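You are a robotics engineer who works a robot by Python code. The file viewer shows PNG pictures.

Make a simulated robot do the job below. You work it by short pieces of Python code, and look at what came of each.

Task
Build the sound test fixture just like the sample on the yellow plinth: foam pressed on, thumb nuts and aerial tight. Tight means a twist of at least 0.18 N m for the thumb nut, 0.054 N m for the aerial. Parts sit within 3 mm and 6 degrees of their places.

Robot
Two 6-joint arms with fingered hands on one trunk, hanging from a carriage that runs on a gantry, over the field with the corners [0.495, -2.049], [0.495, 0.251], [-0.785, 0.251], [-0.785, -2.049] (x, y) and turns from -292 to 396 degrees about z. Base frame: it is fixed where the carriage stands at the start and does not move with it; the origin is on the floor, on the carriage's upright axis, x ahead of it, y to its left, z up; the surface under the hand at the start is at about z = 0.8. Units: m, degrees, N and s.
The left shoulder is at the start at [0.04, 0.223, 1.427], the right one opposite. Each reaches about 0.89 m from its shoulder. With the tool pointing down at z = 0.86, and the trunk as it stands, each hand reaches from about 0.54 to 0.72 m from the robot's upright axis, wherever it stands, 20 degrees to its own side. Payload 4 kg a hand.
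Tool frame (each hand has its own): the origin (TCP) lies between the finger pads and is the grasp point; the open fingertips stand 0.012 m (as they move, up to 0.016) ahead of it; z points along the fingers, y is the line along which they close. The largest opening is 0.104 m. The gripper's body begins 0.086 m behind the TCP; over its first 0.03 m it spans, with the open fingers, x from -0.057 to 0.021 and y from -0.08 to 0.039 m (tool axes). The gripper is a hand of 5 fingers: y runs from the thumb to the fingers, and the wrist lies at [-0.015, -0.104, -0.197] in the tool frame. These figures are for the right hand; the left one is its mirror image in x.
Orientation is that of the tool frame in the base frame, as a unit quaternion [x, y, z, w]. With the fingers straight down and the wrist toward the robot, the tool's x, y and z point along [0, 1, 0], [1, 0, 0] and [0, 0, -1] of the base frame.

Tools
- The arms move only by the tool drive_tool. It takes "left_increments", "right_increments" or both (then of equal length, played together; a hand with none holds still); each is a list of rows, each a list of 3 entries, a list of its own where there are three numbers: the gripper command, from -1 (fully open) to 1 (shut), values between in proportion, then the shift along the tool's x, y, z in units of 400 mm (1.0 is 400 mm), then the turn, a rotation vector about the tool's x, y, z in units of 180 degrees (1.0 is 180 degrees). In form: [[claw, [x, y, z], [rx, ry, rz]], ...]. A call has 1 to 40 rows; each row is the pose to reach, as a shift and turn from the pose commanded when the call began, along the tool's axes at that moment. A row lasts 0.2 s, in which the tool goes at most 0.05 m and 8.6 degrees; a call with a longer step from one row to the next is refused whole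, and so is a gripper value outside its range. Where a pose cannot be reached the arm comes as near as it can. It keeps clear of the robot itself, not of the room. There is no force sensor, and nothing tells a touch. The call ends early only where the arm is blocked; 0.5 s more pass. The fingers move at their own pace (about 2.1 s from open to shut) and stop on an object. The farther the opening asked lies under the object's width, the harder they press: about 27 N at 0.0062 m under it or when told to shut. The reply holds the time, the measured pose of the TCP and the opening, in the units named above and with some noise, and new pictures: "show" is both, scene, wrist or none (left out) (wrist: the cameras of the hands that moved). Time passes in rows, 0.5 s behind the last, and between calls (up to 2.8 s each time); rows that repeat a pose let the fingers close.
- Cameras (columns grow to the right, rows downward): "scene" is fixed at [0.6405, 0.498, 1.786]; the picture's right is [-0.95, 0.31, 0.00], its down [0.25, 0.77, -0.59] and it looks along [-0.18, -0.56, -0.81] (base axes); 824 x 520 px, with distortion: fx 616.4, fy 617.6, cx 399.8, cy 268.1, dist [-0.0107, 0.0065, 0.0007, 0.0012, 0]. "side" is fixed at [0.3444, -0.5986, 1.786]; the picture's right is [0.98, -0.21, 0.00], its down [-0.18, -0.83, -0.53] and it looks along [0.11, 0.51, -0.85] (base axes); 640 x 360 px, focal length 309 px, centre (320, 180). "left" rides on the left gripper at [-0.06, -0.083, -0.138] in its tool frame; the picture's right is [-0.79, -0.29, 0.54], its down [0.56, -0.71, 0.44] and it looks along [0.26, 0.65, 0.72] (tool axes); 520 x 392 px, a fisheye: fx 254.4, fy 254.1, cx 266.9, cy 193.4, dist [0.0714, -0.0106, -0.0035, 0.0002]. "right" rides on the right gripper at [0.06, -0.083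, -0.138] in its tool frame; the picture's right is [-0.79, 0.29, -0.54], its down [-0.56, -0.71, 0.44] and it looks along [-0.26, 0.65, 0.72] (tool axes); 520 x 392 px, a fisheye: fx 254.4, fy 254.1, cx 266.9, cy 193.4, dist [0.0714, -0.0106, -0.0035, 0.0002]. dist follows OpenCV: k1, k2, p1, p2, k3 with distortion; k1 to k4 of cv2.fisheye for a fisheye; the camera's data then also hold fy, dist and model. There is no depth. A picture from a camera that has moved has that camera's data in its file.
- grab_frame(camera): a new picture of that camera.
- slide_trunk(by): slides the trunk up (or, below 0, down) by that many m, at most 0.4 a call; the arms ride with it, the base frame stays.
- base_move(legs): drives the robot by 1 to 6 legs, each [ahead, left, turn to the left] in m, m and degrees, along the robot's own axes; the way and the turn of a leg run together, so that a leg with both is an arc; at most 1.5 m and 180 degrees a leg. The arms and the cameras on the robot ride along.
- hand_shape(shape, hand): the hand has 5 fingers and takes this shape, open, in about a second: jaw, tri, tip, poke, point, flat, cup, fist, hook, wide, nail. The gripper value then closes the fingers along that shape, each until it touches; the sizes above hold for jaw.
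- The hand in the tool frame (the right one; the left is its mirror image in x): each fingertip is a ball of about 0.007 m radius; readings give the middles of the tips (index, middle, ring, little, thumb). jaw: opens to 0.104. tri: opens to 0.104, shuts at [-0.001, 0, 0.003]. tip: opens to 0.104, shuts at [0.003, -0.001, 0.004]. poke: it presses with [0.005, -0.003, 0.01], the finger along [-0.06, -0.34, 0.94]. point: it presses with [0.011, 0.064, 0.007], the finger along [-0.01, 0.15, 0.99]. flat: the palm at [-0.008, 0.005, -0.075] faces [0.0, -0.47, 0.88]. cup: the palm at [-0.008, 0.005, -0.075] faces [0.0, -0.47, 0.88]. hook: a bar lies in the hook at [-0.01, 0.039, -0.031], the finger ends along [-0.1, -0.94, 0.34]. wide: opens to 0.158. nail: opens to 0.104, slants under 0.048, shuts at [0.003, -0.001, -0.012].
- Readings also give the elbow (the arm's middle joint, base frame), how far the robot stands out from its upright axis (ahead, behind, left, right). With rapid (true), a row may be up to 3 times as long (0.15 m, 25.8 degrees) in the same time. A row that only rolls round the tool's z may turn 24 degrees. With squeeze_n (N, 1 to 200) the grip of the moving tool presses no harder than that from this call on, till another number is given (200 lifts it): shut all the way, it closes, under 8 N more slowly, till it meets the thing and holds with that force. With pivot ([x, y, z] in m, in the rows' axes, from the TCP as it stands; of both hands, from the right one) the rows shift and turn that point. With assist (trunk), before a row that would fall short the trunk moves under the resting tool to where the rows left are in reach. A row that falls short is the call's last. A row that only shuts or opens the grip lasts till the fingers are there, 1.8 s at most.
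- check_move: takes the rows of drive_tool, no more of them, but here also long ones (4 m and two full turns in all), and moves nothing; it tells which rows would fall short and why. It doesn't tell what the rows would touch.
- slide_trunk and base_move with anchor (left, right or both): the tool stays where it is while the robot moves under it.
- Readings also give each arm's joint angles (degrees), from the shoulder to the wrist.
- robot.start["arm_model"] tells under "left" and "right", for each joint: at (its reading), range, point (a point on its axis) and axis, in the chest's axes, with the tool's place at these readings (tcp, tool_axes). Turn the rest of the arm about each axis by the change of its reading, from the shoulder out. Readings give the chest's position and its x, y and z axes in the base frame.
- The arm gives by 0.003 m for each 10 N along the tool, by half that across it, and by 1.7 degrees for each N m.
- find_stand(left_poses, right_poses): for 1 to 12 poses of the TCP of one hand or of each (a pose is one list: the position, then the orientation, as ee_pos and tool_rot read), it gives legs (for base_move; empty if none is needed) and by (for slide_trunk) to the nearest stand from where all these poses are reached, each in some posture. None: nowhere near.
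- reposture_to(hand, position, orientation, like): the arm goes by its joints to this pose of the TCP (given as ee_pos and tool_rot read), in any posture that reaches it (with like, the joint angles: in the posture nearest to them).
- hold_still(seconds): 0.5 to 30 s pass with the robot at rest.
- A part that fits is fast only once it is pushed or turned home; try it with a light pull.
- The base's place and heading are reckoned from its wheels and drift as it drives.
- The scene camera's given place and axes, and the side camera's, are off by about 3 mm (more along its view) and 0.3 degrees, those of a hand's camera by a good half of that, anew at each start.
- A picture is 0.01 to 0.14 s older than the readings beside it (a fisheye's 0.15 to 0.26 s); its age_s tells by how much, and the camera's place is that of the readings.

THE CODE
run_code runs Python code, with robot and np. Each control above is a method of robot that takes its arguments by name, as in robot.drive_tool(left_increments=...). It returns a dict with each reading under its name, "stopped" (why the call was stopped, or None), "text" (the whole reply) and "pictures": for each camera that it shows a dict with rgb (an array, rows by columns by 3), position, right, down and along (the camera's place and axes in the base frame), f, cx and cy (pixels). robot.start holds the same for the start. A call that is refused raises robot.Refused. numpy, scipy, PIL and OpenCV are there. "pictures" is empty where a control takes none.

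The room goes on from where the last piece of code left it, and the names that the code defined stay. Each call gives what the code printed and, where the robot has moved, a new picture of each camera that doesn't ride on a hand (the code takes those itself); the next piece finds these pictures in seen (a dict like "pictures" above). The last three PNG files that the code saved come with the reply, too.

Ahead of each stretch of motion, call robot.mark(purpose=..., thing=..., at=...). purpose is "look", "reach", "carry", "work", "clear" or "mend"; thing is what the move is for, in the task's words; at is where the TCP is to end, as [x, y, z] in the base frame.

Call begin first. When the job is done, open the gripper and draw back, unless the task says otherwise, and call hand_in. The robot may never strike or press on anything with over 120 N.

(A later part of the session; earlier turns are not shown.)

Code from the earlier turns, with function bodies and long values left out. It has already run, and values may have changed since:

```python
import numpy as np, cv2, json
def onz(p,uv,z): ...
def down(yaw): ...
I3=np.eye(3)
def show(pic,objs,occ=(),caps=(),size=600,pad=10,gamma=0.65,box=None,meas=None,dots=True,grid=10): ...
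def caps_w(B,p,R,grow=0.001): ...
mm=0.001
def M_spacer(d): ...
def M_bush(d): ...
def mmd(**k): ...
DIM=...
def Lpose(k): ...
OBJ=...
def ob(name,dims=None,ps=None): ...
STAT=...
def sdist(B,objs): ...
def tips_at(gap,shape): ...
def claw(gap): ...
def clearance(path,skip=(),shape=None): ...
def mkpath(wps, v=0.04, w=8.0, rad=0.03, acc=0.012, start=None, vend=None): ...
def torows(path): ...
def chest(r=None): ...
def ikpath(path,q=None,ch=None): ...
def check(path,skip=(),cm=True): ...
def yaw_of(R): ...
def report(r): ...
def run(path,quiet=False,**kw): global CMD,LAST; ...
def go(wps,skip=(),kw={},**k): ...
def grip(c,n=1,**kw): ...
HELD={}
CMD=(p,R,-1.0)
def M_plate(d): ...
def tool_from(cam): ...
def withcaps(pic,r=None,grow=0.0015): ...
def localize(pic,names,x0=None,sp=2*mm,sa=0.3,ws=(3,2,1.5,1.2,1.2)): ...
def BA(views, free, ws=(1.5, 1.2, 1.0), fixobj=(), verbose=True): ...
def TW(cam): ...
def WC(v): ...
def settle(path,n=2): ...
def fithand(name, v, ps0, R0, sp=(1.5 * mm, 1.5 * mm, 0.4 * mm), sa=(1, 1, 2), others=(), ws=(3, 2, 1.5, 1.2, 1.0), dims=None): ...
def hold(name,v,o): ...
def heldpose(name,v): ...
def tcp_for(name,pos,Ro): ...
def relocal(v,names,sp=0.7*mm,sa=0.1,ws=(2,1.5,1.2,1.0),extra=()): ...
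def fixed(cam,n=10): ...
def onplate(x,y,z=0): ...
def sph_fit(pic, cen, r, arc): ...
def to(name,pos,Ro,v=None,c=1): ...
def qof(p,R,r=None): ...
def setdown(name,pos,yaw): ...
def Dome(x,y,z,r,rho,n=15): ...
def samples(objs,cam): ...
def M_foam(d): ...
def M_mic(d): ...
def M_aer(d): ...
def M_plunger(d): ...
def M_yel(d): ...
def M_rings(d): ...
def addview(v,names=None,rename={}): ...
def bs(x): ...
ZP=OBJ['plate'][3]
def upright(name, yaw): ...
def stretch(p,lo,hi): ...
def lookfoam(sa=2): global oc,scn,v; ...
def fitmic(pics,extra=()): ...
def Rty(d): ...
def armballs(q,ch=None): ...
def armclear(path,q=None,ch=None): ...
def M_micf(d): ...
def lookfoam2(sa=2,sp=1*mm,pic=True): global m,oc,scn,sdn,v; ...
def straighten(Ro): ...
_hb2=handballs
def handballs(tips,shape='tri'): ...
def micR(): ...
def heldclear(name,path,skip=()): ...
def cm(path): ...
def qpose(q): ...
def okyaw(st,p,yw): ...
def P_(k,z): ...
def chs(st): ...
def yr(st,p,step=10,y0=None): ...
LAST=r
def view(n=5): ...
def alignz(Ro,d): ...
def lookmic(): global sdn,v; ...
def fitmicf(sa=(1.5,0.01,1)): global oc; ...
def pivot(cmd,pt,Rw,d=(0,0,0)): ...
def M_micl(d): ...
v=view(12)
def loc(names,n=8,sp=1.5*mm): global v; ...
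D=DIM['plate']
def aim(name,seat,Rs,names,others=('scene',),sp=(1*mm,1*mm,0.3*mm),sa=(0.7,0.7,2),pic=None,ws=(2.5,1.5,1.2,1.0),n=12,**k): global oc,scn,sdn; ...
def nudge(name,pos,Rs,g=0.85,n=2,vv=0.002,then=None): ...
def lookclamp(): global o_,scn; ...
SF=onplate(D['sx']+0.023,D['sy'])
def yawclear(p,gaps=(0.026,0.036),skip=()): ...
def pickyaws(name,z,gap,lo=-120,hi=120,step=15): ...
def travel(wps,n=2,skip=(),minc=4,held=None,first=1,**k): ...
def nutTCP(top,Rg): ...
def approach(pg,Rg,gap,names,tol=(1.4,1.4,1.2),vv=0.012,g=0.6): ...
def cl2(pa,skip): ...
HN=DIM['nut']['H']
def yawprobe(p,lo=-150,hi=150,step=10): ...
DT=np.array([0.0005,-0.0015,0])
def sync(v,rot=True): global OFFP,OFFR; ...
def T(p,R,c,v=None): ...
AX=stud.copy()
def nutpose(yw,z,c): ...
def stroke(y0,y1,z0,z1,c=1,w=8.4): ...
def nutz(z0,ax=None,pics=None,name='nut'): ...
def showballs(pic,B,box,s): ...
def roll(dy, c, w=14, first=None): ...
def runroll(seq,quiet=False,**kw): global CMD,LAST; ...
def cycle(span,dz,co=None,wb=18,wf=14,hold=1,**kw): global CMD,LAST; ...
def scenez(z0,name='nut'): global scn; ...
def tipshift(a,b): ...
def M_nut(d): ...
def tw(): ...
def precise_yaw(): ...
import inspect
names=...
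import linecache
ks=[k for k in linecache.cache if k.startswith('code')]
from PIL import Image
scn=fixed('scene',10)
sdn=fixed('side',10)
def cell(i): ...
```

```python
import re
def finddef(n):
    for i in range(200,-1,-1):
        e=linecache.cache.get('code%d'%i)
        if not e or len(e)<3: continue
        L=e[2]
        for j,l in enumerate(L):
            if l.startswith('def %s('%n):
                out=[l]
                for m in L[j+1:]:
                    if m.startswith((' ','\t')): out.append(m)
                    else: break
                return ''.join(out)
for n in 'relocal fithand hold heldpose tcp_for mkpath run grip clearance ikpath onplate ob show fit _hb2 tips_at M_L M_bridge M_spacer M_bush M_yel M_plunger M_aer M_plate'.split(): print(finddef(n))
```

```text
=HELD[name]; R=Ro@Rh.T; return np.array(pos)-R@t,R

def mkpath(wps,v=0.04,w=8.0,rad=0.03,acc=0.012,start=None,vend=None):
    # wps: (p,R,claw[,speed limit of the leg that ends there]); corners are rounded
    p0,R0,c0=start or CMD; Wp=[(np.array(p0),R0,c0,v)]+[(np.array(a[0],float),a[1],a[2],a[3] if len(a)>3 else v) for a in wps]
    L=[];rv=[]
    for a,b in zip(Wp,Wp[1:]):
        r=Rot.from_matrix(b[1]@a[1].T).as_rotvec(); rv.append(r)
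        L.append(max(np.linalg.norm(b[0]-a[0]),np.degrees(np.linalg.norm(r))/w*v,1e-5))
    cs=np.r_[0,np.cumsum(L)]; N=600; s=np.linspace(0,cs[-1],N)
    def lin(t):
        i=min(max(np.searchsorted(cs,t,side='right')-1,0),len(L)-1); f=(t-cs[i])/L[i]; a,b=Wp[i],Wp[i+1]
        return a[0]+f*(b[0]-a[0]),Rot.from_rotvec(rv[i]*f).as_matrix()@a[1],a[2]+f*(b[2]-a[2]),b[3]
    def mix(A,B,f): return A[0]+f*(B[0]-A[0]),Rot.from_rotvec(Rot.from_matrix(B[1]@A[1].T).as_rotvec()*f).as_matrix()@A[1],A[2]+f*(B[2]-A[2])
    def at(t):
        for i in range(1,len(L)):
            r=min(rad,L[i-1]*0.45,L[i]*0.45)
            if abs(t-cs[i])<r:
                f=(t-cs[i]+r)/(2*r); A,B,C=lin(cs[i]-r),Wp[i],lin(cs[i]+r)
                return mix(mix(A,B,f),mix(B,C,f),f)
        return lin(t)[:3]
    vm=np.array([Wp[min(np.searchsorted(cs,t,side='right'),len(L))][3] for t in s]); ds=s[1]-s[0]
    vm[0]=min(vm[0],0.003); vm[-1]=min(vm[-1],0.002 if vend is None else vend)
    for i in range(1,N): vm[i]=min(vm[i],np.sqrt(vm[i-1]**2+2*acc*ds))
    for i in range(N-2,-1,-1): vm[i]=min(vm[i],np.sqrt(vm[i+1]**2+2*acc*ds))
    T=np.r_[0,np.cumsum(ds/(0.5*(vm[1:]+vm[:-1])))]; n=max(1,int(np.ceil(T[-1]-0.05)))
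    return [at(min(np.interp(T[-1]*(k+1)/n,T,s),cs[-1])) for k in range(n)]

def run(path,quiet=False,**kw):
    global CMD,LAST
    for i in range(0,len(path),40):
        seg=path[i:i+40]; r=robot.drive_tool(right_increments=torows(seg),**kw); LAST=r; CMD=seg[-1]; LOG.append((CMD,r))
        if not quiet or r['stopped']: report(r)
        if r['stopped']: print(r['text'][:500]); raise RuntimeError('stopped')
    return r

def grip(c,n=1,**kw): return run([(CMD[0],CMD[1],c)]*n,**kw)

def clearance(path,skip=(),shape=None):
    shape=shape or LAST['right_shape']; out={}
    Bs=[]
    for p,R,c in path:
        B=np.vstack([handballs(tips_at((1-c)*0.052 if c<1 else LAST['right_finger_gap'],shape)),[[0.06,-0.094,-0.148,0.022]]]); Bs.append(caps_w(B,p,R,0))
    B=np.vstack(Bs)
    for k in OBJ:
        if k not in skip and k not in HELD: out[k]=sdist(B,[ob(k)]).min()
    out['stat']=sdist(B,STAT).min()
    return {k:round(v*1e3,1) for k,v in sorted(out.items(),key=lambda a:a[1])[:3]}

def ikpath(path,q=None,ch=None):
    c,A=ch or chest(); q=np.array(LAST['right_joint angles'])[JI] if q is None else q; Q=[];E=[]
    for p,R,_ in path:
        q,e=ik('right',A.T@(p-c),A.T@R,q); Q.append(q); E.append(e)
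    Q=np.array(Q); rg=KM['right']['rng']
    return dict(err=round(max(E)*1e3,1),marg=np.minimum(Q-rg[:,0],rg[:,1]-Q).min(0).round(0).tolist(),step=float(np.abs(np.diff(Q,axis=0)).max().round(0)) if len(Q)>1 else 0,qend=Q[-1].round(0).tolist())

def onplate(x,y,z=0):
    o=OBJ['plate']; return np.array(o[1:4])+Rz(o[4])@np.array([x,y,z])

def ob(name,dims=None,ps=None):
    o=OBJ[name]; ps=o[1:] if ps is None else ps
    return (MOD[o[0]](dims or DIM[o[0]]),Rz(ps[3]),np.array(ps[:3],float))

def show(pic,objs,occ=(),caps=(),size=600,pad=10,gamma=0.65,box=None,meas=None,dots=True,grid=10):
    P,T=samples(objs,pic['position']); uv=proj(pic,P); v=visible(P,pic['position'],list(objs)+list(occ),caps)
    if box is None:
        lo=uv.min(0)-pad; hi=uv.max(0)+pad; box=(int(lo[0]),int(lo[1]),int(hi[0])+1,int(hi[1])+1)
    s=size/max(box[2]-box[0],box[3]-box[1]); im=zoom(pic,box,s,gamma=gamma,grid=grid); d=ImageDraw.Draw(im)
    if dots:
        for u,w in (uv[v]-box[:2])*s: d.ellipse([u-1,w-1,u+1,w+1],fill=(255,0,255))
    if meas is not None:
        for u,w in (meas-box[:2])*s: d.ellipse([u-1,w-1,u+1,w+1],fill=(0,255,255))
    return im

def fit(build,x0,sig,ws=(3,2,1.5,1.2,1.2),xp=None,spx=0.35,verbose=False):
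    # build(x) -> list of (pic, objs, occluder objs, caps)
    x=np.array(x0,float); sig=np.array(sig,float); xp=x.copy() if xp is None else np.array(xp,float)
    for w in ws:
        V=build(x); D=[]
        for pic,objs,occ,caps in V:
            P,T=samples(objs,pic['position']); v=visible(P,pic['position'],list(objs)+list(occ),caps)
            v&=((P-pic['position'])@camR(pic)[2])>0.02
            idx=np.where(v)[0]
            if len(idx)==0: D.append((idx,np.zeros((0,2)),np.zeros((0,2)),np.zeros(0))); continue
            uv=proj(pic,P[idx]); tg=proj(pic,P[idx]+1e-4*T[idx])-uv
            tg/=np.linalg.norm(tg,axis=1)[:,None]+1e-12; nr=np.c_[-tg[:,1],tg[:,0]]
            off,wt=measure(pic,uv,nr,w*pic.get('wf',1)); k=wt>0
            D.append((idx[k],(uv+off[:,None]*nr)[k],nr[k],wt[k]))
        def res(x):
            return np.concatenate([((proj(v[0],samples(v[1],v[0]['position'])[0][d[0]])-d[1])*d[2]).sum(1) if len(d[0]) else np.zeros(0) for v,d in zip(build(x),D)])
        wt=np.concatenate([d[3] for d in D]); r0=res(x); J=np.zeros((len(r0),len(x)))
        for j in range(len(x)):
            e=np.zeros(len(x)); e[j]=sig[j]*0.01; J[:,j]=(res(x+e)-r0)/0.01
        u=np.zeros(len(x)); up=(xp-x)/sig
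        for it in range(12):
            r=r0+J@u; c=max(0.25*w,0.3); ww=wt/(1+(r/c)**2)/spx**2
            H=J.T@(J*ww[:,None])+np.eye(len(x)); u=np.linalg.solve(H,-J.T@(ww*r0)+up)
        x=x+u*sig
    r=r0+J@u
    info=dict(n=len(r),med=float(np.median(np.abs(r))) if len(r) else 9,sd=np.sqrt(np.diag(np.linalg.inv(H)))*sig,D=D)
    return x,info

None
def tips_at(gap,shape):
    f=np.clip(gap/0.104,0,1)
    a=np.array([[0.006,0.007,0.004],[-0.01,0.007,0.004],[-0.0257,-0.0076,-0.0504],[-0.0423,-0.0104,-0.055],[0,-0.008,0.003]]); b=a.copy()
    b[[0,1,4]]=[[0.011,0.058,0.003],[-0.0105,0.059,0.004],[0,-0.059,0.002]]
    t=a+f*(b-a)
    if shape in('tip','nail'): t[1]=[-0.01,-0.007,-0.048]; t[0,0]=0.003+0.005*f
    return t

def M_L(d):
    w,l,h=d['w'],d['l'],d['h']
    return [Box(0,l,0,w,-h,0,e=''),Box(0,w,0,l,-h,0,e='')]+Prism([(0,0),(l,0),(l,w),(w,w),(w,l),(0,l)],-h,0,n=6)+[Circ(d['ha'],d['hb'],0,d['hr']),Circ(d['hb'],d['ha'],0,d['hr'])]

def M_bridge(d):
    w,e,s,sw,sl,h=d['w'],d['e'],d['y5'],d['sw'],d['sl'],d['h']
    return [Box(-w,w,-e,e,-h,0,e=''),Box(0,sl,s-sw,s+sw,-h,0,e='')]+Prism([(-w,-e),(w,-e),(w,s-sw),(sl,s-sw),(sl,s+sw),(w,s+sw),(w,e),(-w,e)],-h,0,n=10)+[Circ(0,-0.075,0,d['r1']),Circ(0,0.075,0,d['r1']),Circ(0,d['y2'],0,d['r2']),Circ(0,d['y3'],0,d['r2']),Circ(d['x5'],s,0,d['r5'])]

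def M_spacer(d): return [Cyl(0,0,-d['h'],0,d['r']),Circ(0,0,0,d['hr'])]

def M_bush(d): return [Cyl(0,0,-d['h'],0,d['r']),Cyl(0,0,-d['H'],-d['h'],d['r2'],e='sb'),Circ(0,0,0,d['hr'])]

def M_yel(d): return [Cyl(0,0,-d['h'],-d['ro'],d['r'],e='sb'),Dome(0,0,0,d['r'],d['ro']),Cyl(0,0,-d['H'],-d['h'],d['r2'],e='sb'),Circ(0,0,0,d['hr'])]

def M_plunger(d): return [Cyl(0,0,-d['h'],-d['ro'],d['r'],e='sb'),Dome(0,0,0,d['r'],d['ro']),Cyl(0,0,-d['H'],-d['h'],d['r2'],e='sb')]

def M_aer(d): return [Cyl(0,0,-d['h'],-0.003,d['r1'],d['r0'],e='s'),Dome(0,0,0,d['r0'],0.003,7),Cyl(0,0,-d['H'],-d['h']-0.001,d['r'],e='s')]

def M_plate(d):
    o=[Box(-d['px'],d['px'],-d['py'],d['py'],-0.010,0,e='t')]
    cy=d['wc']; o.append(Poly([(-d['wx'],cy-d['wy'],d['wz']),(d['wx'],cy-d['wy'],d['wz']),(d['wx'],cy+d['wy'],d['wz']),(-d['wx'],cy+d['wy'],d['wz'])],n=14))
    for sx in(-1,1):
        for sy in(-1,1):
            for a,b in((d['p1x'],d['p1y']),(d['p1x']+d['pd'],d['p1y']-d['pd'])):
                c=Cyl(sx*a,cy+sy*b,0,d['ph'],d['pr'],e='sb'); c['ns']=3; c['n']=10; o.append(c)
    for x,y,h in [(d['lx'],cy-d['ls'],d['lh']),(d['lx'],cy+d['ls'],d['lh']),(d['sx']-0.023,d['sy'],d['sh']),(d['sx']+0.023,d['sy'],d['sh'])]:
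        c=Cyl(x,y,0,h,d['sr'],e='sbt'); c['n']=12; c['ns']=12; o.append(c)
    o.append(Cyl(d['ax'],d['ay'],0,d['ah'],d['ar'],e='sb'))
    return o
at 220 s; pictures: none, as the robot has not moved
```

```python
DIM['nut']['hole']=1
for yw in(-30,-20,-14,-8,0,8,16,24):
    Rg=down(yw); pg=nutTCP(OBJ['nut1'][1:4],Rg); pa=[(pg+[0,0,dz],Rg,claw(0.035)) for dz in(0.06,0.03,0)]
    print(yw,cl2(pa,('nut1',)),ikpath(pa),cm([T(*a) for a in pa])[:60])
print(finddef('_hb2'), _hb2(tips_at(0.035,'tri')).round(4))
```

```text
33.0, 26.0, 67.0, -44.0, -63.0]} right hand would fall short: row 3 (row 3: the arm is stretc
16 {'stat': 2.4, 'yel': 31.9, 'ringm': 45.7} {'err': np.float64(46.8), 'marg': [94.0, 45.0, 32.0, 95.0, 62.0, 106.0], 'step': 2.0, 'qend': [28.0, 34.0, 34.0, 69.0, -50.0, -66.0]} right hand would fall short: row 2, 3 (row 2: the arm is str
24 {'stat': 2.4, 'yel': 29.3, 'ringm': 49.5} {'err': np.float64(74.5), 'marg': [102.0, 45.0, 20.0, 92.0, 57.0, 90.0], 'step': 2.0, 'qend': [36.0, 34.0, 22.0, 72.0, -56.0, -82.0]} right hand would fall short: row 1, 2, 3 (row 1: the arm is 
None [[ 0.012   0.03   -0.081   0.01  ]
 [ 0.012   0.03   -0.0769  0.0099]
 [ 0.012   0.03   -0.0728  0.0098]
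 [ 0.012   0.03   -0.0687  0.0097]
 [ 0.012   0.03   -0.0646  0.0096]
 [ 0.012   0.03   -0.0605  0.0095]
 [ 0.012   0.03   -0.0565  0.0095]
 [ 0.012   0.03   -0.0524  0.0094]
 [ 0.012   0.0301 -0.0483  0.0093]
 [ 0.012   0.0301 -0.0442  0.0092]
 [ 0.012   0.0301 -0.0401  0.0091]
 [ 0.012   0.0301 -0.036   0.009 ]
 [ 0.012   0.0301 -0.036   0.009 ]
 [ 0.0114  0.0292 -0.032   0.0088]
 [ 0.0109  0.0283 -0.028   0.0087]
 [ 0.0103  0.0274 -0.024   0.0085]
 [ 0.0098  0.0266 -0.02    0.0083]
 [ 0.0092  0.0257 -0.016   0.0082]
 [ 0.0087  0.0248 -0.012   0.008 ]
 [ 0.0087  0.0248 -0.012   0.008 ]
 [ 0.0083  0.0246 -0.0068  0.0077]
 [ 0.008   0.0244 -0.0016  0.0075]
 [ 0.0077  0.0242  0.0037  0.0072]
 [-0.01    0.036  -0.082   0.01  ]
 [-0.01    0.0369 -0.0779  0.0099]
 [-0.01    0.0377 -0.0738  0.0098]
 [-0.01    0.0386 -0.0697  0.0097]
 [-0.01    0.0394 -0.0656  0.0096]
 [-0.01    0.0403 -0.0615  0.0095]
 [-0.01    0.0411 -0.0575  0.0095]
 [-0.01    0.042  -0.0534  0.0094]
 [-0.01    0.0429 -0.0493  0.0093]
 [-0.01    0.0437 -0.0452  0.0092]
 [-0.01    0.0446 -0.0411  0.0091]
 [-0.01    0.0454 -0.037   0.009 ]
 [-0.01    0.0454 -0.037   0.009 ]
 [-0.01    0.0436 -0.0331  0.0089]
 [-0.01    0.0418 -0.0293  0.0087]
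 [-0.0101  0.04   -0.0254  0.0086]
 [-0.0101  0.0382 -0.0216  0.0084]
 [-0.0101  0.0364 -0.0177  0.0083]
 [-0.0101  0.0346 -0.0139  0.0081]
 [-0.0102  0.0328 -0.01    0.008 ]
 [-0.0102  0.0328 -0.01    0.008 ]
 [-0.0102  0.0307 -0.0065  0.0078]
 [-0.0102  0.0287 -0.003   0.0076]
 [-0.0102  0.0266  0.0005  0.0074]
 [-0.0102  0.0245  0.004   0.0072]
 [-0.03    0.03   -0.08    0.01  ]
 [-0.0298  0.0297 -0.0757  0.0099]
 [-0.0296  0.0295 -0.0715  0.0098]
 [-0.0295  0.0292 -0.0672  0.0097]
 [-0.0293  0.0289 -0.0629  0.0096]
 [-0.0291  0.0286 -0.0586  0.0095]
 [-0.0289  0.0284 -0.0544  0.0095]
 [-0.0287  0.0281 -0.0501  0.0094]
 [-0.0285  0.0278 -0.0458  0.0093]
 [-0.0284  0.0275 -0.0415  0.0092]
 [-0.0282  0.0273 -0.0373  0.0091]
 [-0.028   0.027  -0.033   0.009 ]
 [-0.028   0.027  -0.033   0.009 ]
 [-0.0278  0.0227 -0.033   0.0088]
 [-0.0277  0.0183 -0.033   0.0087]
 [-0.0275  0.014  -0.033   0.0085]
 [-0.0273  0.0097 -0.033   0.0083]
 [-0.0272  0.0053 -0.033   0.0082]
 [-0.027   0.001  -0.033   0.008 ]
 [-0.027   0.001  -0.033   0.008 ]
 [-0.0267 -0.0012 -0.0374  0.0078]
 [-0.0264 -0.0033 -0.0417  0.0076]
 [-0.026  -0.0054 -0.046   0.0074]
 [-0.0257 -0.0076 -0.0504  0.0072]
 [-0.048   0.02   -0.08    0.01  ]
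 [-0.048   0.0198 -0.076   0.0099]
 [-0.048   0.0196 -0.072   0.0098]
 [-0.048   0.0194 -0.068   0.0097]
 [-0.048   0.0192 -0.064   0.0096]
 [-0.048   0.019  -0.06    0.0095]
 [-0.048   0.0188 -0.056   0.0094]
 [-0.048   0.0186 -0.052   0.0093]
 [-0.048   0.0184 -0.048   0.0092]
 [-0.048   0.0182 -0.044   0.0091]
 [-0.048   0.018  -0.04    0.009 ]
 [-0.048   0.018  -0.04    0.009 ]
 [-0.0474  0.0138 -0.04    0.0088]
 [-0.0468  0.0096 -0.04    0.0086]
 [-0.0462  0.0054 -0.04    0.0084]
 [-0.0456  0.0012 -0.04    0.0082]
 [-0.045  -0.003  -0.04    0.008 ]
 [-0.045  -0.003  -0.04    0.008 ]
 [-0.0443 -0.0048 -0.0438  0.0078]
 [-0.0436 -0.0067 -0.0475  0.0075]
 [-0.043  -0.0085 -0.0512  0.0072]
 [-0.0423 -0.0104 -0.055   0.007 ]
 [ 0.     -0.03   -0.089   0.013 ]
 [ 0.     -0.03   -0.085   0.0128]
 [ 0.     -0.0301 -0.081   0.0126]
 [ 0.     -0.0301 -0.077   0.0125]
 [ 0.     -0.0301 -0.073   0.0123]
 [ 0.     -0.0302 -0.069   0.0121]
 [ 0.     -0.0302 -0.065   0.0119]
 [ 0.     -0.0303 -0.061   0.0117]
 [ 0.     -0.0303 -0.057   0.0115]
 [ 0.     -0.0303 -0.053   0.0114]
 [ 0.     -0.0304 -0.049   0.0112]
 [ 0.     -0.0304 -0.045   0.011 ]
 [ 0.     -0.0304 -0.045   0.011 ]
 [ 0.     -0.0301 -0.0409  0.0106]
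 [ 0.     -0.0299 -0.0367  0.0103]
 [ 0.     -0.0296 -0.0326  0.0099]
 [ 0.     -0.0293 -0.0284  0.0096]
 [ 0.     -0.029  -0.0243  0.0092]
 [ 0.     -0.0287 -0.0201  0.0089]
 [ 0.     -0.0285 -0.016   0.0085]
 [ 0.     -0.0285 -0.016   0.0085]
 [ 0.     -0.0276 -0.0113  0.0082]
 [ 0.     -0.0268 -0.0067  0.008 ]
 [ 0.     -0.026  -0.002   0.0078]
 [ 0.     -0.0252  0.0027  0.0075]
 [ 0.01    0.024  -0.088   0.014 ]
 [ 0.0096  0.0171 -0.0927  0.0146]
 [ 0.0092  0.0102 -0.0974  0.0152]
 [ 0.0088  0.0033 -0.1021  0.0158]
 [ 0.0084 -0.0036 -0.1068  0.0164]
 [ 0.008  -0.0105 -0.1115  0.017 ]
 [ 0.0076 -0.0174 -0.1162  0.0176]
 [ 0.0072 -0.0243 -0.1209  0.0182]
 [ 0.0068 -0.0312 -0.1256  0.0188]
 [ 0.0064 -0.0381 -0.1303  0.0194]
 [ 0.006  -0.045  -0.135   0.02  ]
 [ 0.006  -0.045  -0.135   0.02  ]
 [ 0.0041 -0.0504 -0.1406  0.0218]
 [ 0.0022 -0.0557 -0.1463  0.0236]
 [ 0.0003 -0.0611 -0.1519  0.0255]
 [-0.0016 -0.0665 -0.1575  0.0273]
 [-0.0035 -0.0718 -0.1632  0.0291]
 [-0.0055 -0.0772 -0.1688  0.0309]
 [-0.0074 -0.0825 -0.1745  0.0327]
 [-0.0093 -0.0879 -0.1801  0.0345]
 [-0.0112 -0.0933 -0.1857  0.0364]
 [-0.0131 -0.0986 -0.1914  0.0382]
 [-0.015  -0.104  -0.197   0.04  ]
 [-0.006   0.024  -0.088   0.014 ]
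 [-0.0061  0.0171 -0.0927  0.0146]
 [-0.0062  0.0102 -0.0974  0.0152]
 [-0.0062  0.0033 -0.1021  0.0158]
 [-0.0063 -0.0036 -0.1068  0.0164]
 [-0.0064 -0.0105 -0.1115  0.017 ]
 [-0.0065 -0.0174 -0.1162  0.0176]
 [-0.0066 -0.0243 -0.1209  0.0182]
 [-0.0066 -0.0312 -0.1256  0.0188]
 [-0.0067 -0.0381 -0.1303  0.0194]
 [-0.0068 -0.045  -0.135   0.02  ]
 [-0.0068 -0.045  -0.135   0.02  ]
 [-0.0076 -0.0509 -0.1412  0.022 ]
 [-0.0084 -0.0568 -0.1474  0.024 ]
 [-0.0093 -0.0627 -0.1536  0.026 ]
 [-0.0101 -0.0686 -0.1598  0.028 ]
 [-0.0109 -0.0745 -0.166   0.03  ]
 [-0.0117 -0.0804 -0.1722  0.032 ]
 [-0.0125 -0.0863 -0.1784  0.034 ]
 [-0.0134 -0.0922 -0.1846  0.036 ]
 [-0.0142 -0.0981 -0.1908  0.038 ]
 [-0.015  -0.104  -0.197   0.04  ]
 [-0.022   0.024  -0.088   0.014 ]
 [-0.0218  0.0171 -0.0927  0.0146]
 [-0.0215  0.0102 -0.0974  0.0152]
 [-0.0213  0.0033 -0.1021  0.0158]
 [-0.021  -0.0036 -0.1068  0.0164]
 [-0.0208 -0.0105 -0.1115  0.017 ]
 [-0.0206 -0.0174 -0.1162  0.0176]
 [-0.0203 -0.0243 -0.1209  0.0182]
 [-0.0201 -0.0312 -0.1256  0.0188]
 [-0.0198 -0.0381 -0.1303  0.0194]
 [-0.0196 -0.045  -0.135   0.02  ]
 [-0.0196 -0.045  -0.135   0.02  ]
 [-0.0191 -0.0509 -0.1412  0.022 ]
 [-0.0187 -0.0568 -0.1474  0.024 ]
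 [-0.0182 -0.0627 -0.1536  0.026 ]
 [-0.0178 -0.0686 -0.1598  0.028 ]
 [-0.0173 -0.0745 -0.166   0.03  ]
 [-0.0168 -0.0804 -0.1722  0.032 ]
 [-0.0164 -0.0863 -0.1784  0.034 ]
 [-0.0159 -0.0922 -0.1846  0.036 ]
 [-0.0155 -0.0981 -0.1908  0.038 ]
 [-0.015  -0.104  -0.197   0.04  ]
 [-0.044   0.024  -0.088   0.014 ]
 [-0.0433  0.0171 -0.0927  0.0146]
 [-0.0426  0.0102 -0.0974  0.0152]
 [-0.042   0.0033 -0.1021  0.0158]
 [-0.0413 -0.0036 -0.1068  0.0164]
 [-0.0406 -0.0105 -0.1115  0.017 ]
 [-0.0399 -0.0174 -0.1162  0.0176]
 [-0.0392 -0.0243 -0.1209  0.0182]
 [-0.0386 -0.0312 -0.1256  0.0188]
 [-0.0379 -0.0381 -0.1303  0.0194]
 [-0.0372 -0.045  -0.135   0.02  ]
 [-0.0372 -0.045  -0.135   0.02  ]
 [-0.0352 -0.0504 -0.1406  0.0218]
 [-0.0332 -0.0557 -0.1463  0.0236]
 [-0.0311 -0.0611 -0.1519  0.0255]
 [-0.0291 -0.0665 -0.1575  0.0273]
 [-0.0271 -0.0718 -0.1632  0.0291]
 [-0.0251 -0.0772 -0.1688  0.0309]
 [-0.0231 -0.0825 -0.1745  0.0327]
 [-0.0211 -0.0879 -0.1801  0.0345]
 [-0.019  -0.0933 -0.1857  0.0364]
 [-0.017  -0.0986 -0.1914  0.0382]
 [-0.015  -0.104  -0.197   0.04  ]
 [ 0.     -0.031  -0.067   0.0165]
 [ 0.     -0.03   -0.078   0.016 ]
 [ 0.     -0.0311 -0.056   0.0135]]
at 220 s; pictures: scene, side
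```

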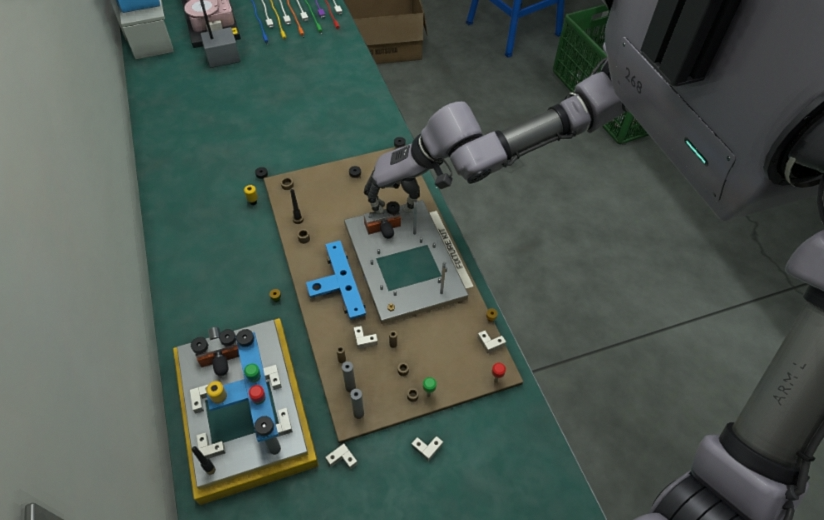

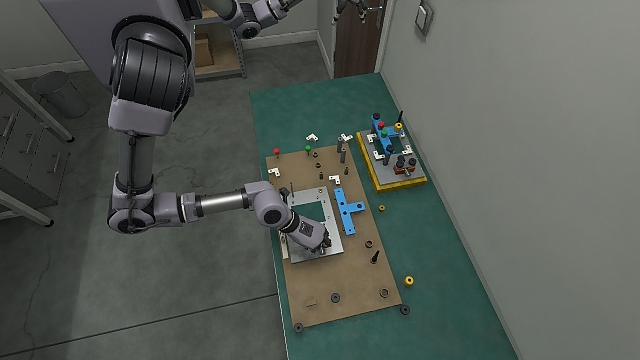

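```python
def boardclear(pa):
    B=np.vstack([caps_w(handballs(tips_at((1-c)*0.052,'tri')),p,R,0) for p,R,c in pa])
    return round(float(sdist(B,[([STAT[0][0][0]],I3,np.zeros(3))]).min())*1e3,1)
for yw in(-30,-20,-14,-8,0,8):
    Rg=down(yw); pg=nutTCP(OBJ['nut1'][1:4],Rg); pa=[(pg+[0,0,dz],Rg,claw(0.035)) for dz in(0.06,0.03,0)]
    i=ikpath(pa); print(yw,boardclear(pa),i['err'],i['qend'],cm([T(*a) for a in pa])[:50])
```

```text
-30 -2.4 0.0 [24.0, 27.0, 35.0, 20.0, -28.0, 11.0] every row is in reach
-20 1.5 0.0 [26.0, 29.0, 34.0, 36.0, -29.0, -12.0] every row is in reach
-14 4.0 0.0 [28.0, 30.0, 31.0, 46.0, -31.0, -27.0] every row is in reach
-8 6.5 1.2 [37.0, 32.0, 17.0, 59.0, -32.0, -49.0] every row is in reach
0 10.0 16.0 [41.0, 33.0, 11.0, 67.0, -36.0, -65.0] right hand would fall short: row 3 (row 3: the arm
8 13.5 34.0 [32.0, 33.0, 26.0, 67.0, -44.0, -63.0] right hand would fall short: row 3 (row 3: the arm
at 220 s; pictures: scene, side
```

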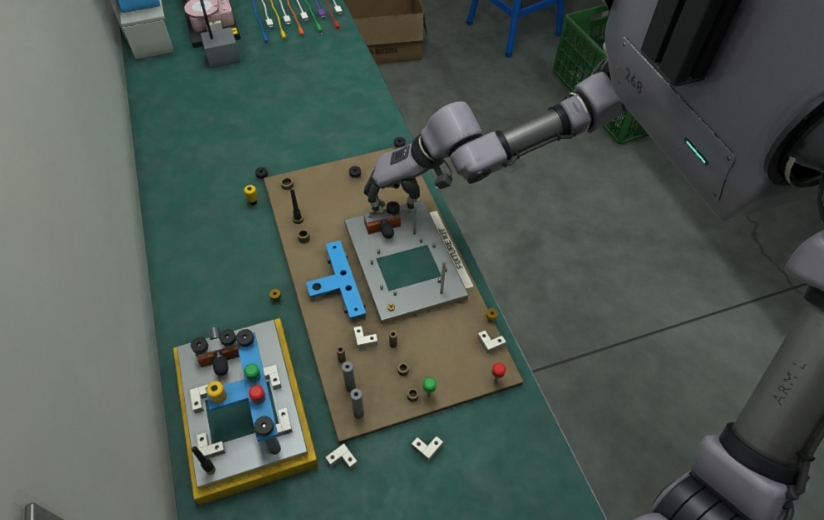

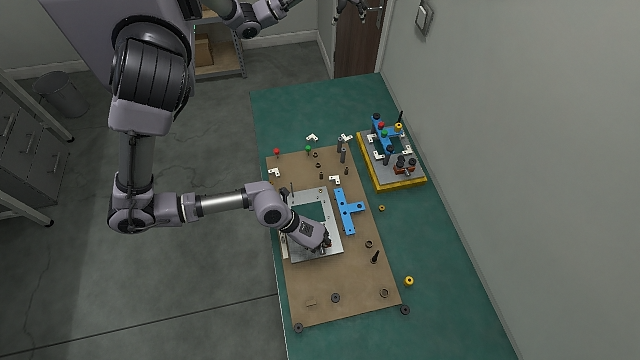

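```python
Rg=down(-13); pg=nutTCP(OBJ['nut1'][1:4],Rg); OFFP=np.array([-1.2,-0.5,-2.2])*mm; OFFR=I3
robot.mark(purpose='reach',thing='thumb nut',at=pg.tolist())
travel([(CMD[0]+[0,0,0.035],CMD[1],CMD[2]),T(pg+[-0.03,0.02,0.075],Rg,claw(0.036)),T(pg+[0,0,0.04],Rg,claw(0.036)),T(pg+[0,0,0.014],Rg,claw(0.036),0.012)],rad=0.03,first=2,skip=('nut1',))
LMn=['ringy','ringa','aer','bush2','yel','ringm','nut3','nut1']
loc([k for k in LMn if k!='nut1'],12)
oc=fithand('nut1',v,np.array(OBJ['nut1'][1:4]),I3,sp=(1.5*mm,1.5*mm,0.2*mm),sa=(.01,.01,.01)); print(oc[2],(v['p']-nutTCP(oc[2],Rg))*1e3)
show(v['c'],[oc]+[ob(k) for k in LMn],caps=v['caps'],size=800,box=(0,40,440,392),grid=50).save('a.png')
```

```text
rows 17 every row is in reach hand {'stat': 8.2, 'nut2': 20.2, 'plate': 24.9} held None arm 77 step 11.0 q [23.0, 31.0, 40.0, 44.0, -34.0, -21.0]
t 223.4 pos [ 0.6217 -0.5035  0.8301] yaw -13.1 | off mm [ 2.  -0.1  2.7] deg [ 0.21 -0.27 -0.07] gap 36.9 tips [[8.7, 24.9, 4.1], [-9.9, 24.6, 3.9], [-0.2, -26.0, 3.0]] 
relocal tcp shift [-0.44  0.84  0.87] [-0.02 -0.22 -0.22] n 132 med 0.29
true [ 0.6214 -0.5029  0.8306] yaw -13.35 OFF [-0.4 -1.4 -3.2] [-0.24  0.28  0.35]
nut1 shift [-0.11 -0.25  0.07] rot [ 0. -0.  0.] n 49 med 0.31 sd [0.13 0.12 0.2 ] [0.01 0.01 0.01]
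[ 0.6219 -0.5052  0.8165] [-0.6997  1.1253 14.9039]
at 223 s; pictures: scene, side, a.png
```

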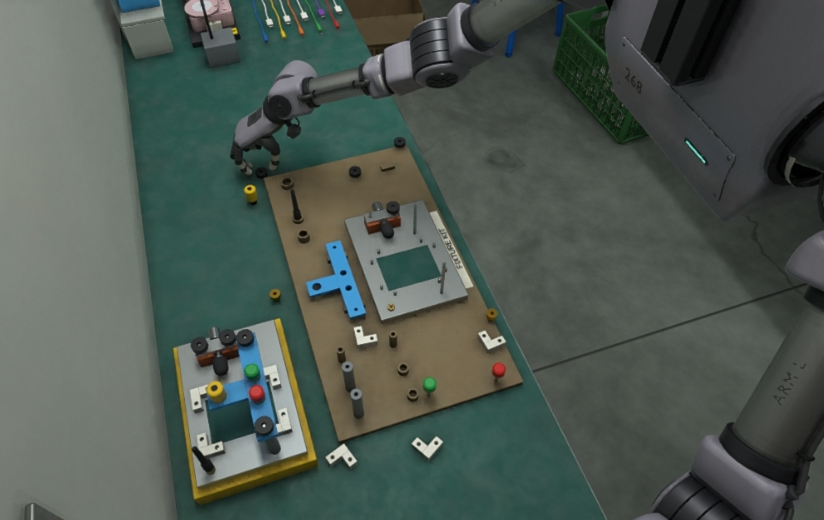

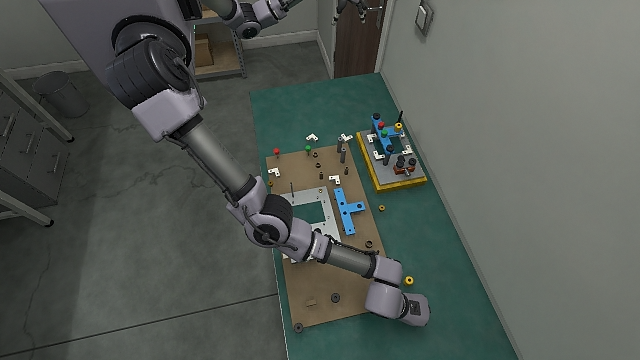

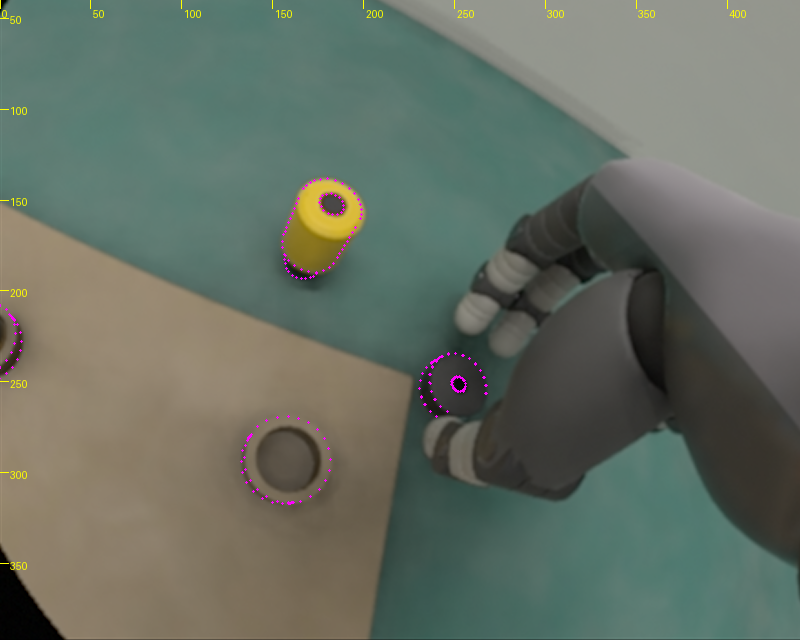

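```python
print(onz(v['c'],(227,247),0.814),onz(v['c'],(208,360),0.814))
OBJ['nut1'][1:4]=list(oc[2]); pg=nutTCP(oc[2],Rg); OFFP[2]=-0.0026; OFFR=I3
approach(pg,Rg,0.036,LMn,vv=0.006)
grip(1,n=3,squeeze_n=10); loc([k for k in LMn if k!='nut1'],15)
oc=fithand('nut1',v,np.array(OBJ['nut1'][1:4]),I3,sp=(1.5*mm,1.5*mm,0.2*mm),sa=(2,2,.01)); hold('nut1',v,oc)
show(v['c'],[oc],caps=v['caps'],size=600,pad=15,gamma=0.5).save('a.png')
```

```text
[ 0.6199 -0.4861  0.814 ] [ 0.5446 -0.4864  0.814 ]
clear {'stat': 2.5, 'nut1': 4.5, 'ringm': 31.2}
relocal tcp shift [-0.59  0.09  0.08] [ 0.04 -0.07 -0.34] n 148 med 0.31
true [ 0.6229 -0.5034  0.8155] yaw -13.41 OFF [-1.2 -2.  -2.5] [-0.32  0.24  0.41]
error [ 0.8  0.6 -0.1]
t 226.1 pos [ 0.6232 -0.5056  0.8155] yaw -13.1 | off mm [ 2.8 -1.   2.4] deg [ 0.23 -0.11 -0.07] gap 20.3 tips [[7.5, 16.3, 3.9], [-9.8, 14.8, 3.4], [0.0, -19.5, 3.5]] 
relocal tcp shift [-0.75 -0.14  0.19] [ 0.03 -0.14 -0.24] n 111 med 0.29
true [ 0.6228 -0.5037  0.8159] yaw -13.36 OFF [-1.1 -1.7 -2.8] [-0.18  0.21  0.36]
nut1 shift [-0.19 -0.03  0.03] rot [ 0.48 -0.   -0.  ] n 37 med 0.22 sd [0.14 0.14 0.2 ] [1.02 1.19 0.01]
 in hand [-1.75 -0.75 -0.65] axis [-0.0043  0.0047 -1.    ]
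at 226 s; pictures: scene, side, a.png
```

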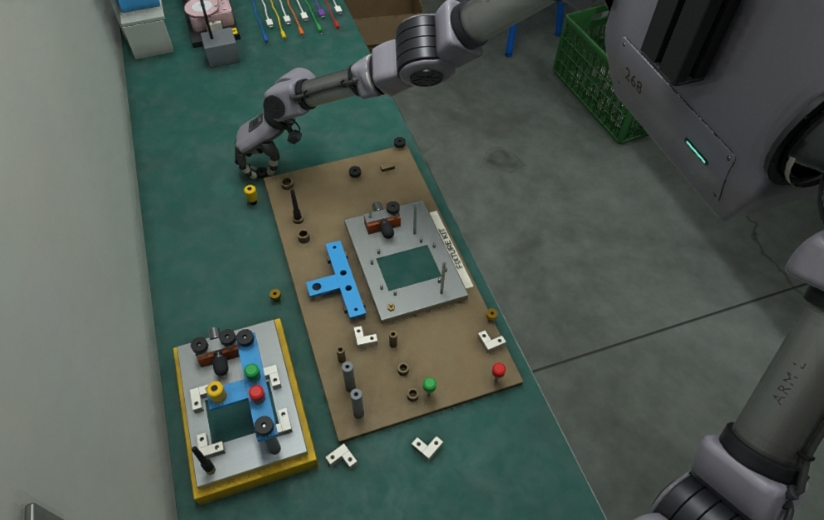

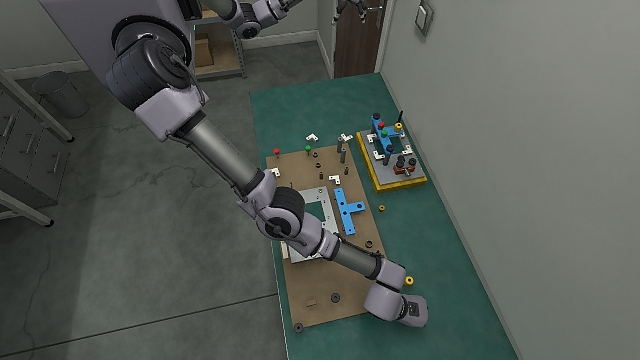

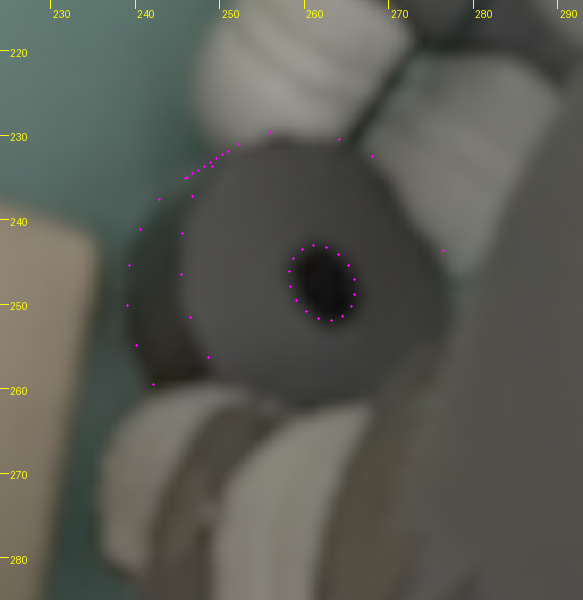

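```python
HELD['nut1']=(HELD['nut1'][0],alignz(HELD['nut1'][1],np.array([0,0.002,-1.])/np.hypot(0.002,1)))
stud=SF+[0,0,D['sh']]; Y0=96; Rs=upright('nut1',Y0); OFFP=np.array([-0.6,0,-1.8])*mm; OFFR=I3; CUR='nut1'
print(stud)
robot.mark(purpose='carry',thing='thumb nut',at=tcp_for('nut1',stud+[0,0,0.0045],Rs)[0].tolist())
hv=to('nut1',stud+[0,0,HN+0.0035],Rs)
travel([(CMD[0]+[0,0,0.045],CMD[1],1),(np.array([0.535,-0.43,0.915]),down(15),1),(hv[0]+[0.012,-0.025,0.035],down(85),1),(hv[0]+[0,0,0.012],hv[1],1),hv+(0.01,)],rad=0.04,held='nut1',first=3,w=8.3)
LMp=['plate','bridge','L1','bush2','ringy','ringa','aer','nut2','nut4','nut3','tube1','tube2']
aim('nut1',stud+[0,0,HN],Rs,LMp,others=('scene','side'),sa=(1,1,0.01),sp=(0.7*mm,0.7*mm,0.25*mm),pic=['plate','clamp'])
```

```text
[ 0.443  -0.2629  0.8756]
rows 21 every row is in reach hand {'plate': 11.8, 'clamp': 15.5, 'nut2': 18.8} held {'plate': 11.0, 'clamp': 17.9, 'nut2': 19.7} arm 113 step 13.0 q [-7.0, 36.0, 99.0, 72.0, -91.0, -90.0]
t 230.5 pos [ 0.4415 -0.2657  0.8933] yaw 96.0 | off mm [ 1.3 -1.8  2.4] deg [ 0.23  0.01 -0.04] gap 20.4 tips [[7.0, 16.1, 2.6], [-10.5, 15.2, 3.2], [0.0, -19.5, 3.5]] 
relocal tcp shift [ 0.87  0.26 -0.35] [-0.07 -0.18  0.01] n 373 med 0.20
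true [ 0.4408 -0.262   0.8929] yaw 95.90 OFF [-0.2 -0.4 -2. ] [-0.31  0.17  0.1 ]
nut1 shift [-0.08 -0.43  0.03] rot [-0.38  0.22 -0.  ] n 56 med 0.32 sd [0.11 0.18 0.24] [0.83 0.77 0.01]
 in hand [-1.62 -1.17 -0.69] axis [-0.0044  0.0082 -1.    ]
 part - seat mm [-0.5  -0.03  3.7 ] rot [-0.07  0.04 -0.1 ]
at 231 s; pictures: scene, side, a.png
```

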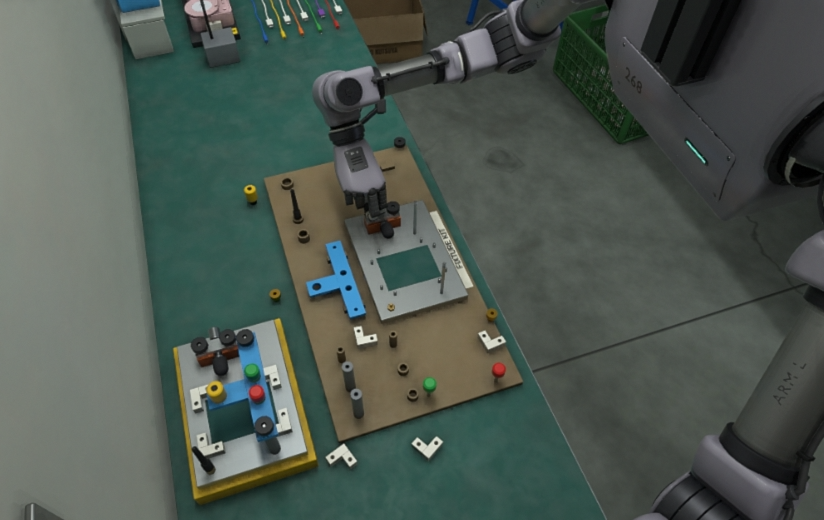

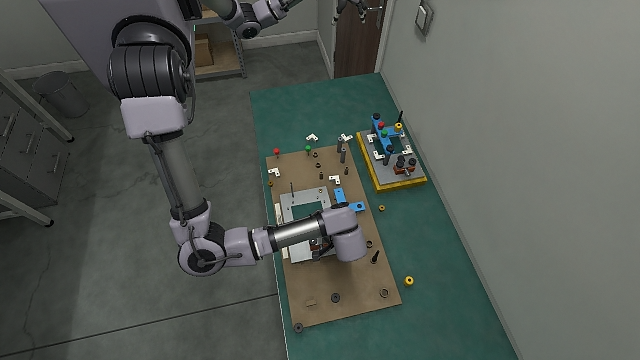

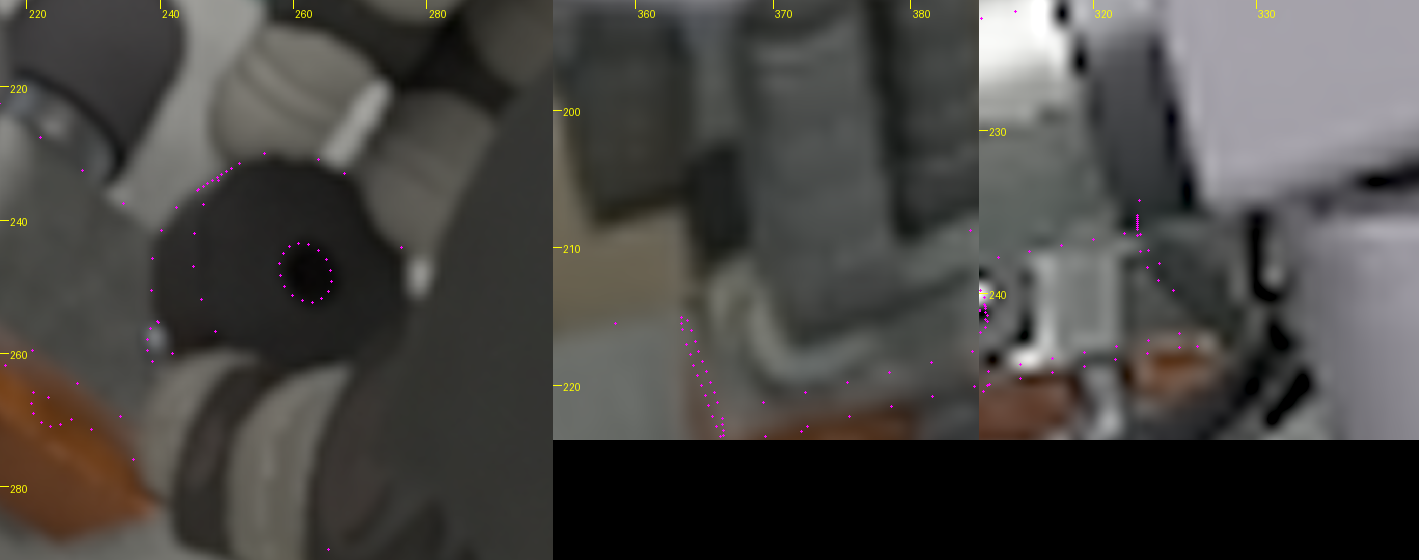

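```python
nudge('nut1',stud+[0,0,HN+0.0015],Rs,g=0.7,n=2,then=[0,0,-0.0060])
aim('nut1',stud+[0,0,HN],Rs,LMp,others=(),sa=(1,1,0.01),sp=(0.7*mm,0.7*mm,0.4*mm),pic=[])
```

```text
t 232.0 pos [ 0.4426 -0.266   0.8845] yaw 95.8 | off mm [ 2.  -2.1  1.8] deg [ 0.28  0.05 -0.26] gap 20.6 tips [[7.0, 16.1, 2.6], [-10.2, 15.1, 4.6], [0.3, -19.4, 2.6]] 
relocal tcp shift [-0.23  0.69  0.01] [-0.13 -0.15  0.04] n 375 med 0.18
true [ 0.4417 -0.2627  0.8852] yaw 95.88 OFF [-0.8  0.3 -2.5] [-0.29  0.05  0.22]
nut1 shift [-0.26  0.52  0.12] rot [-0.19  0.07  0.  ] n 37 med 0.18 sd [0.13 0.26 0.37] [0.87 0.78 0.01]
 in hand [-1.41 -0.63 -0.8 ] axis [-0.006   0.0114 -0.9999]
 part - seat mm [ 0.21 -0.2  -3.85] rot [-0.22  0.2  -0.12]
at 232 s; pictures: scene, side, a.png
```

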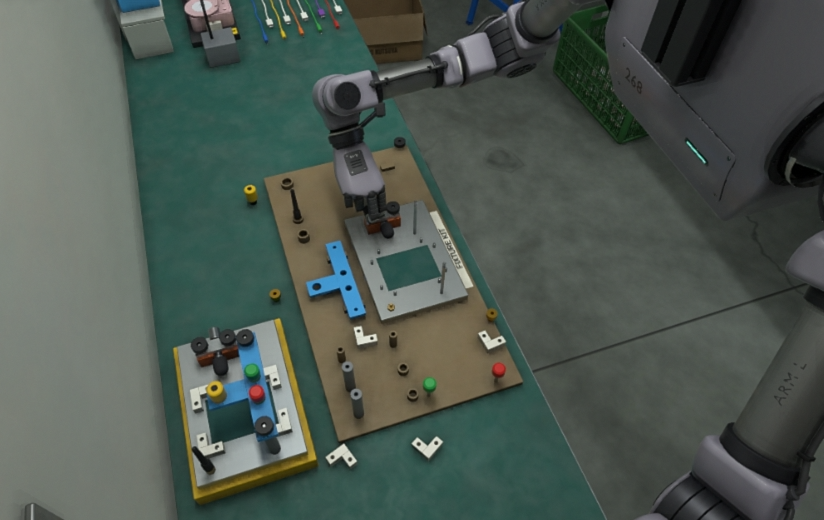

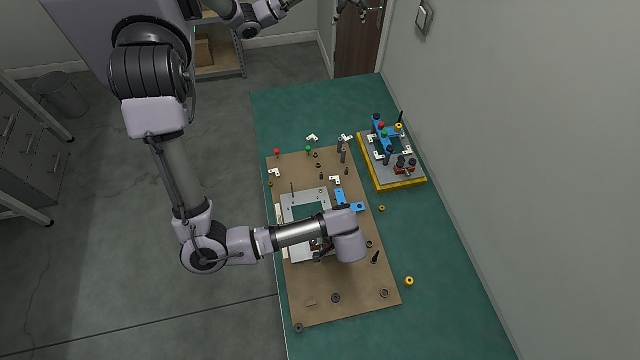

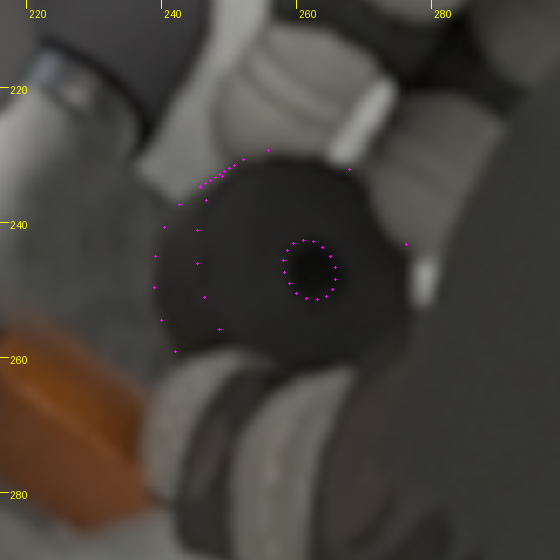

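```python
AX=stud.copy(); NOFF=np.array([-0.0016,-0.0005,0]); OFFP=np.array([-0.6,0,-2.0])*mm; OFFR=I3
robot.mark(purpose='work',thing='thumb nut',at=[AX[0],AX[1],ZP+0.048])
z0=ZP+0.0508
pa=[nutpose(y,z0-0.004,claw(0.032)) for y in range(96,-121,-12)]
print(cm(pa),[ (y,list(cl2([(p-OFFP-R@DT,R,c)],('nut1',)).items())[0]) for y,(p,R,c) in zip(range(96,-121,-12),pa)],ikpath(pa),armclear(pa)[0])
```

```text
right hand would fall short: row 16, 17, 18, 19 (row 16: joint 5 at its end (1 is at the shoulder); short by 0.002 m and 146.0 degrees; another posture of the arm reaches the last pose; with assist the robot looks for a place from which the rows are in reach) [(96, ('micl', 5.3)), (84, ('micl', 6.5)), (72, ('clamp', 6.2)), (60, ('clamp', 5.3)), (48, ('clamp', 3.6)), (36, ('clamp', 2.5)), (24, ('clamp', 2.4)), (12, ('nut2', 1.7)), (0, ('nut2', 1.3)), (-12, ('clamp', 2.4)), (-24, ('clamp', 2.4)), (-36, ('clamp', 3.2)), (-48, ('clamp', 4.9)), (-60, ('clamp', 5.9)), (-72, ('clamp', 5.6)), (-84, ('clamp', 6.6)), (-96, ('clamp', 7.0)), (-108, ('clamp', 5.0)), (-120, ('clamp', 2.8))] {'err': np.float64(0.0), 'marg': [37.0, 8.0, 31.0, 92.0, 10.0, 56.0], 'step': 15.0, 'qend': [-2.0, -2.0, 89.0, -35.0, -105.0, 116.0]} 61
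at 232 s; pictures: scene, side
```

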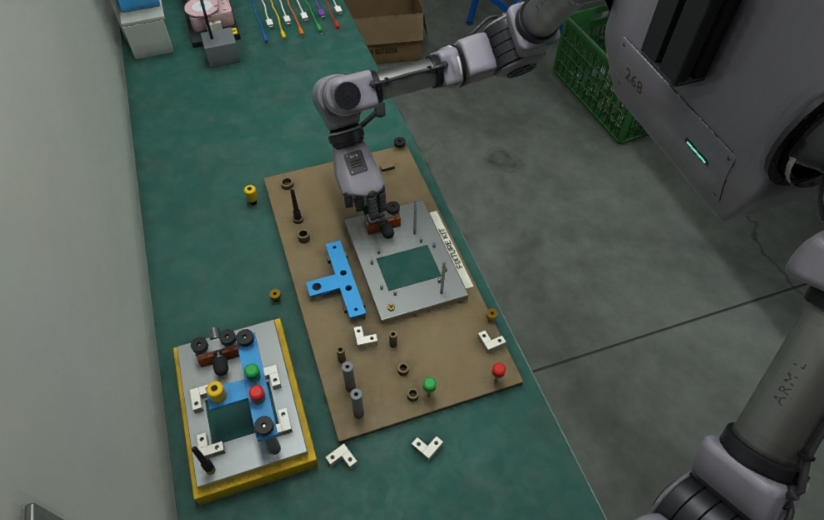

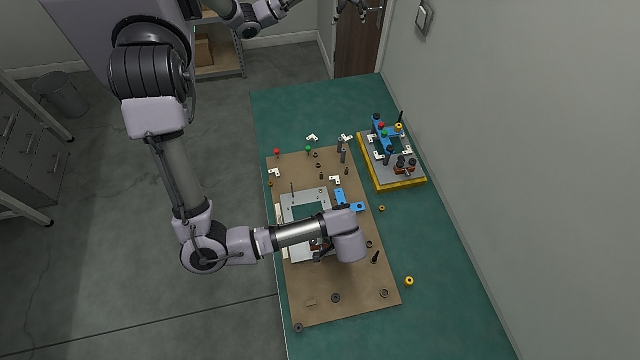

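```python
rows=[[1.0,[0,0,0.01],[0,0,a/180]] for a in range(12,205,12)]
try: print(robot.check_move(right_increments=rows)['text'][:300])
except Exception as e: print(e)
```

```text
every row is in reach
right fingertips at the last pose, as now bent (base frame): [[0.444, -0.283, 0.877], [0.428, -0.277, 0.876], [0.418, -0.253, 0.946], [0.403, -0.246, 0.951], [0.448, -0.248, 0.878]]
at 232 s; pictures: scene, side
```

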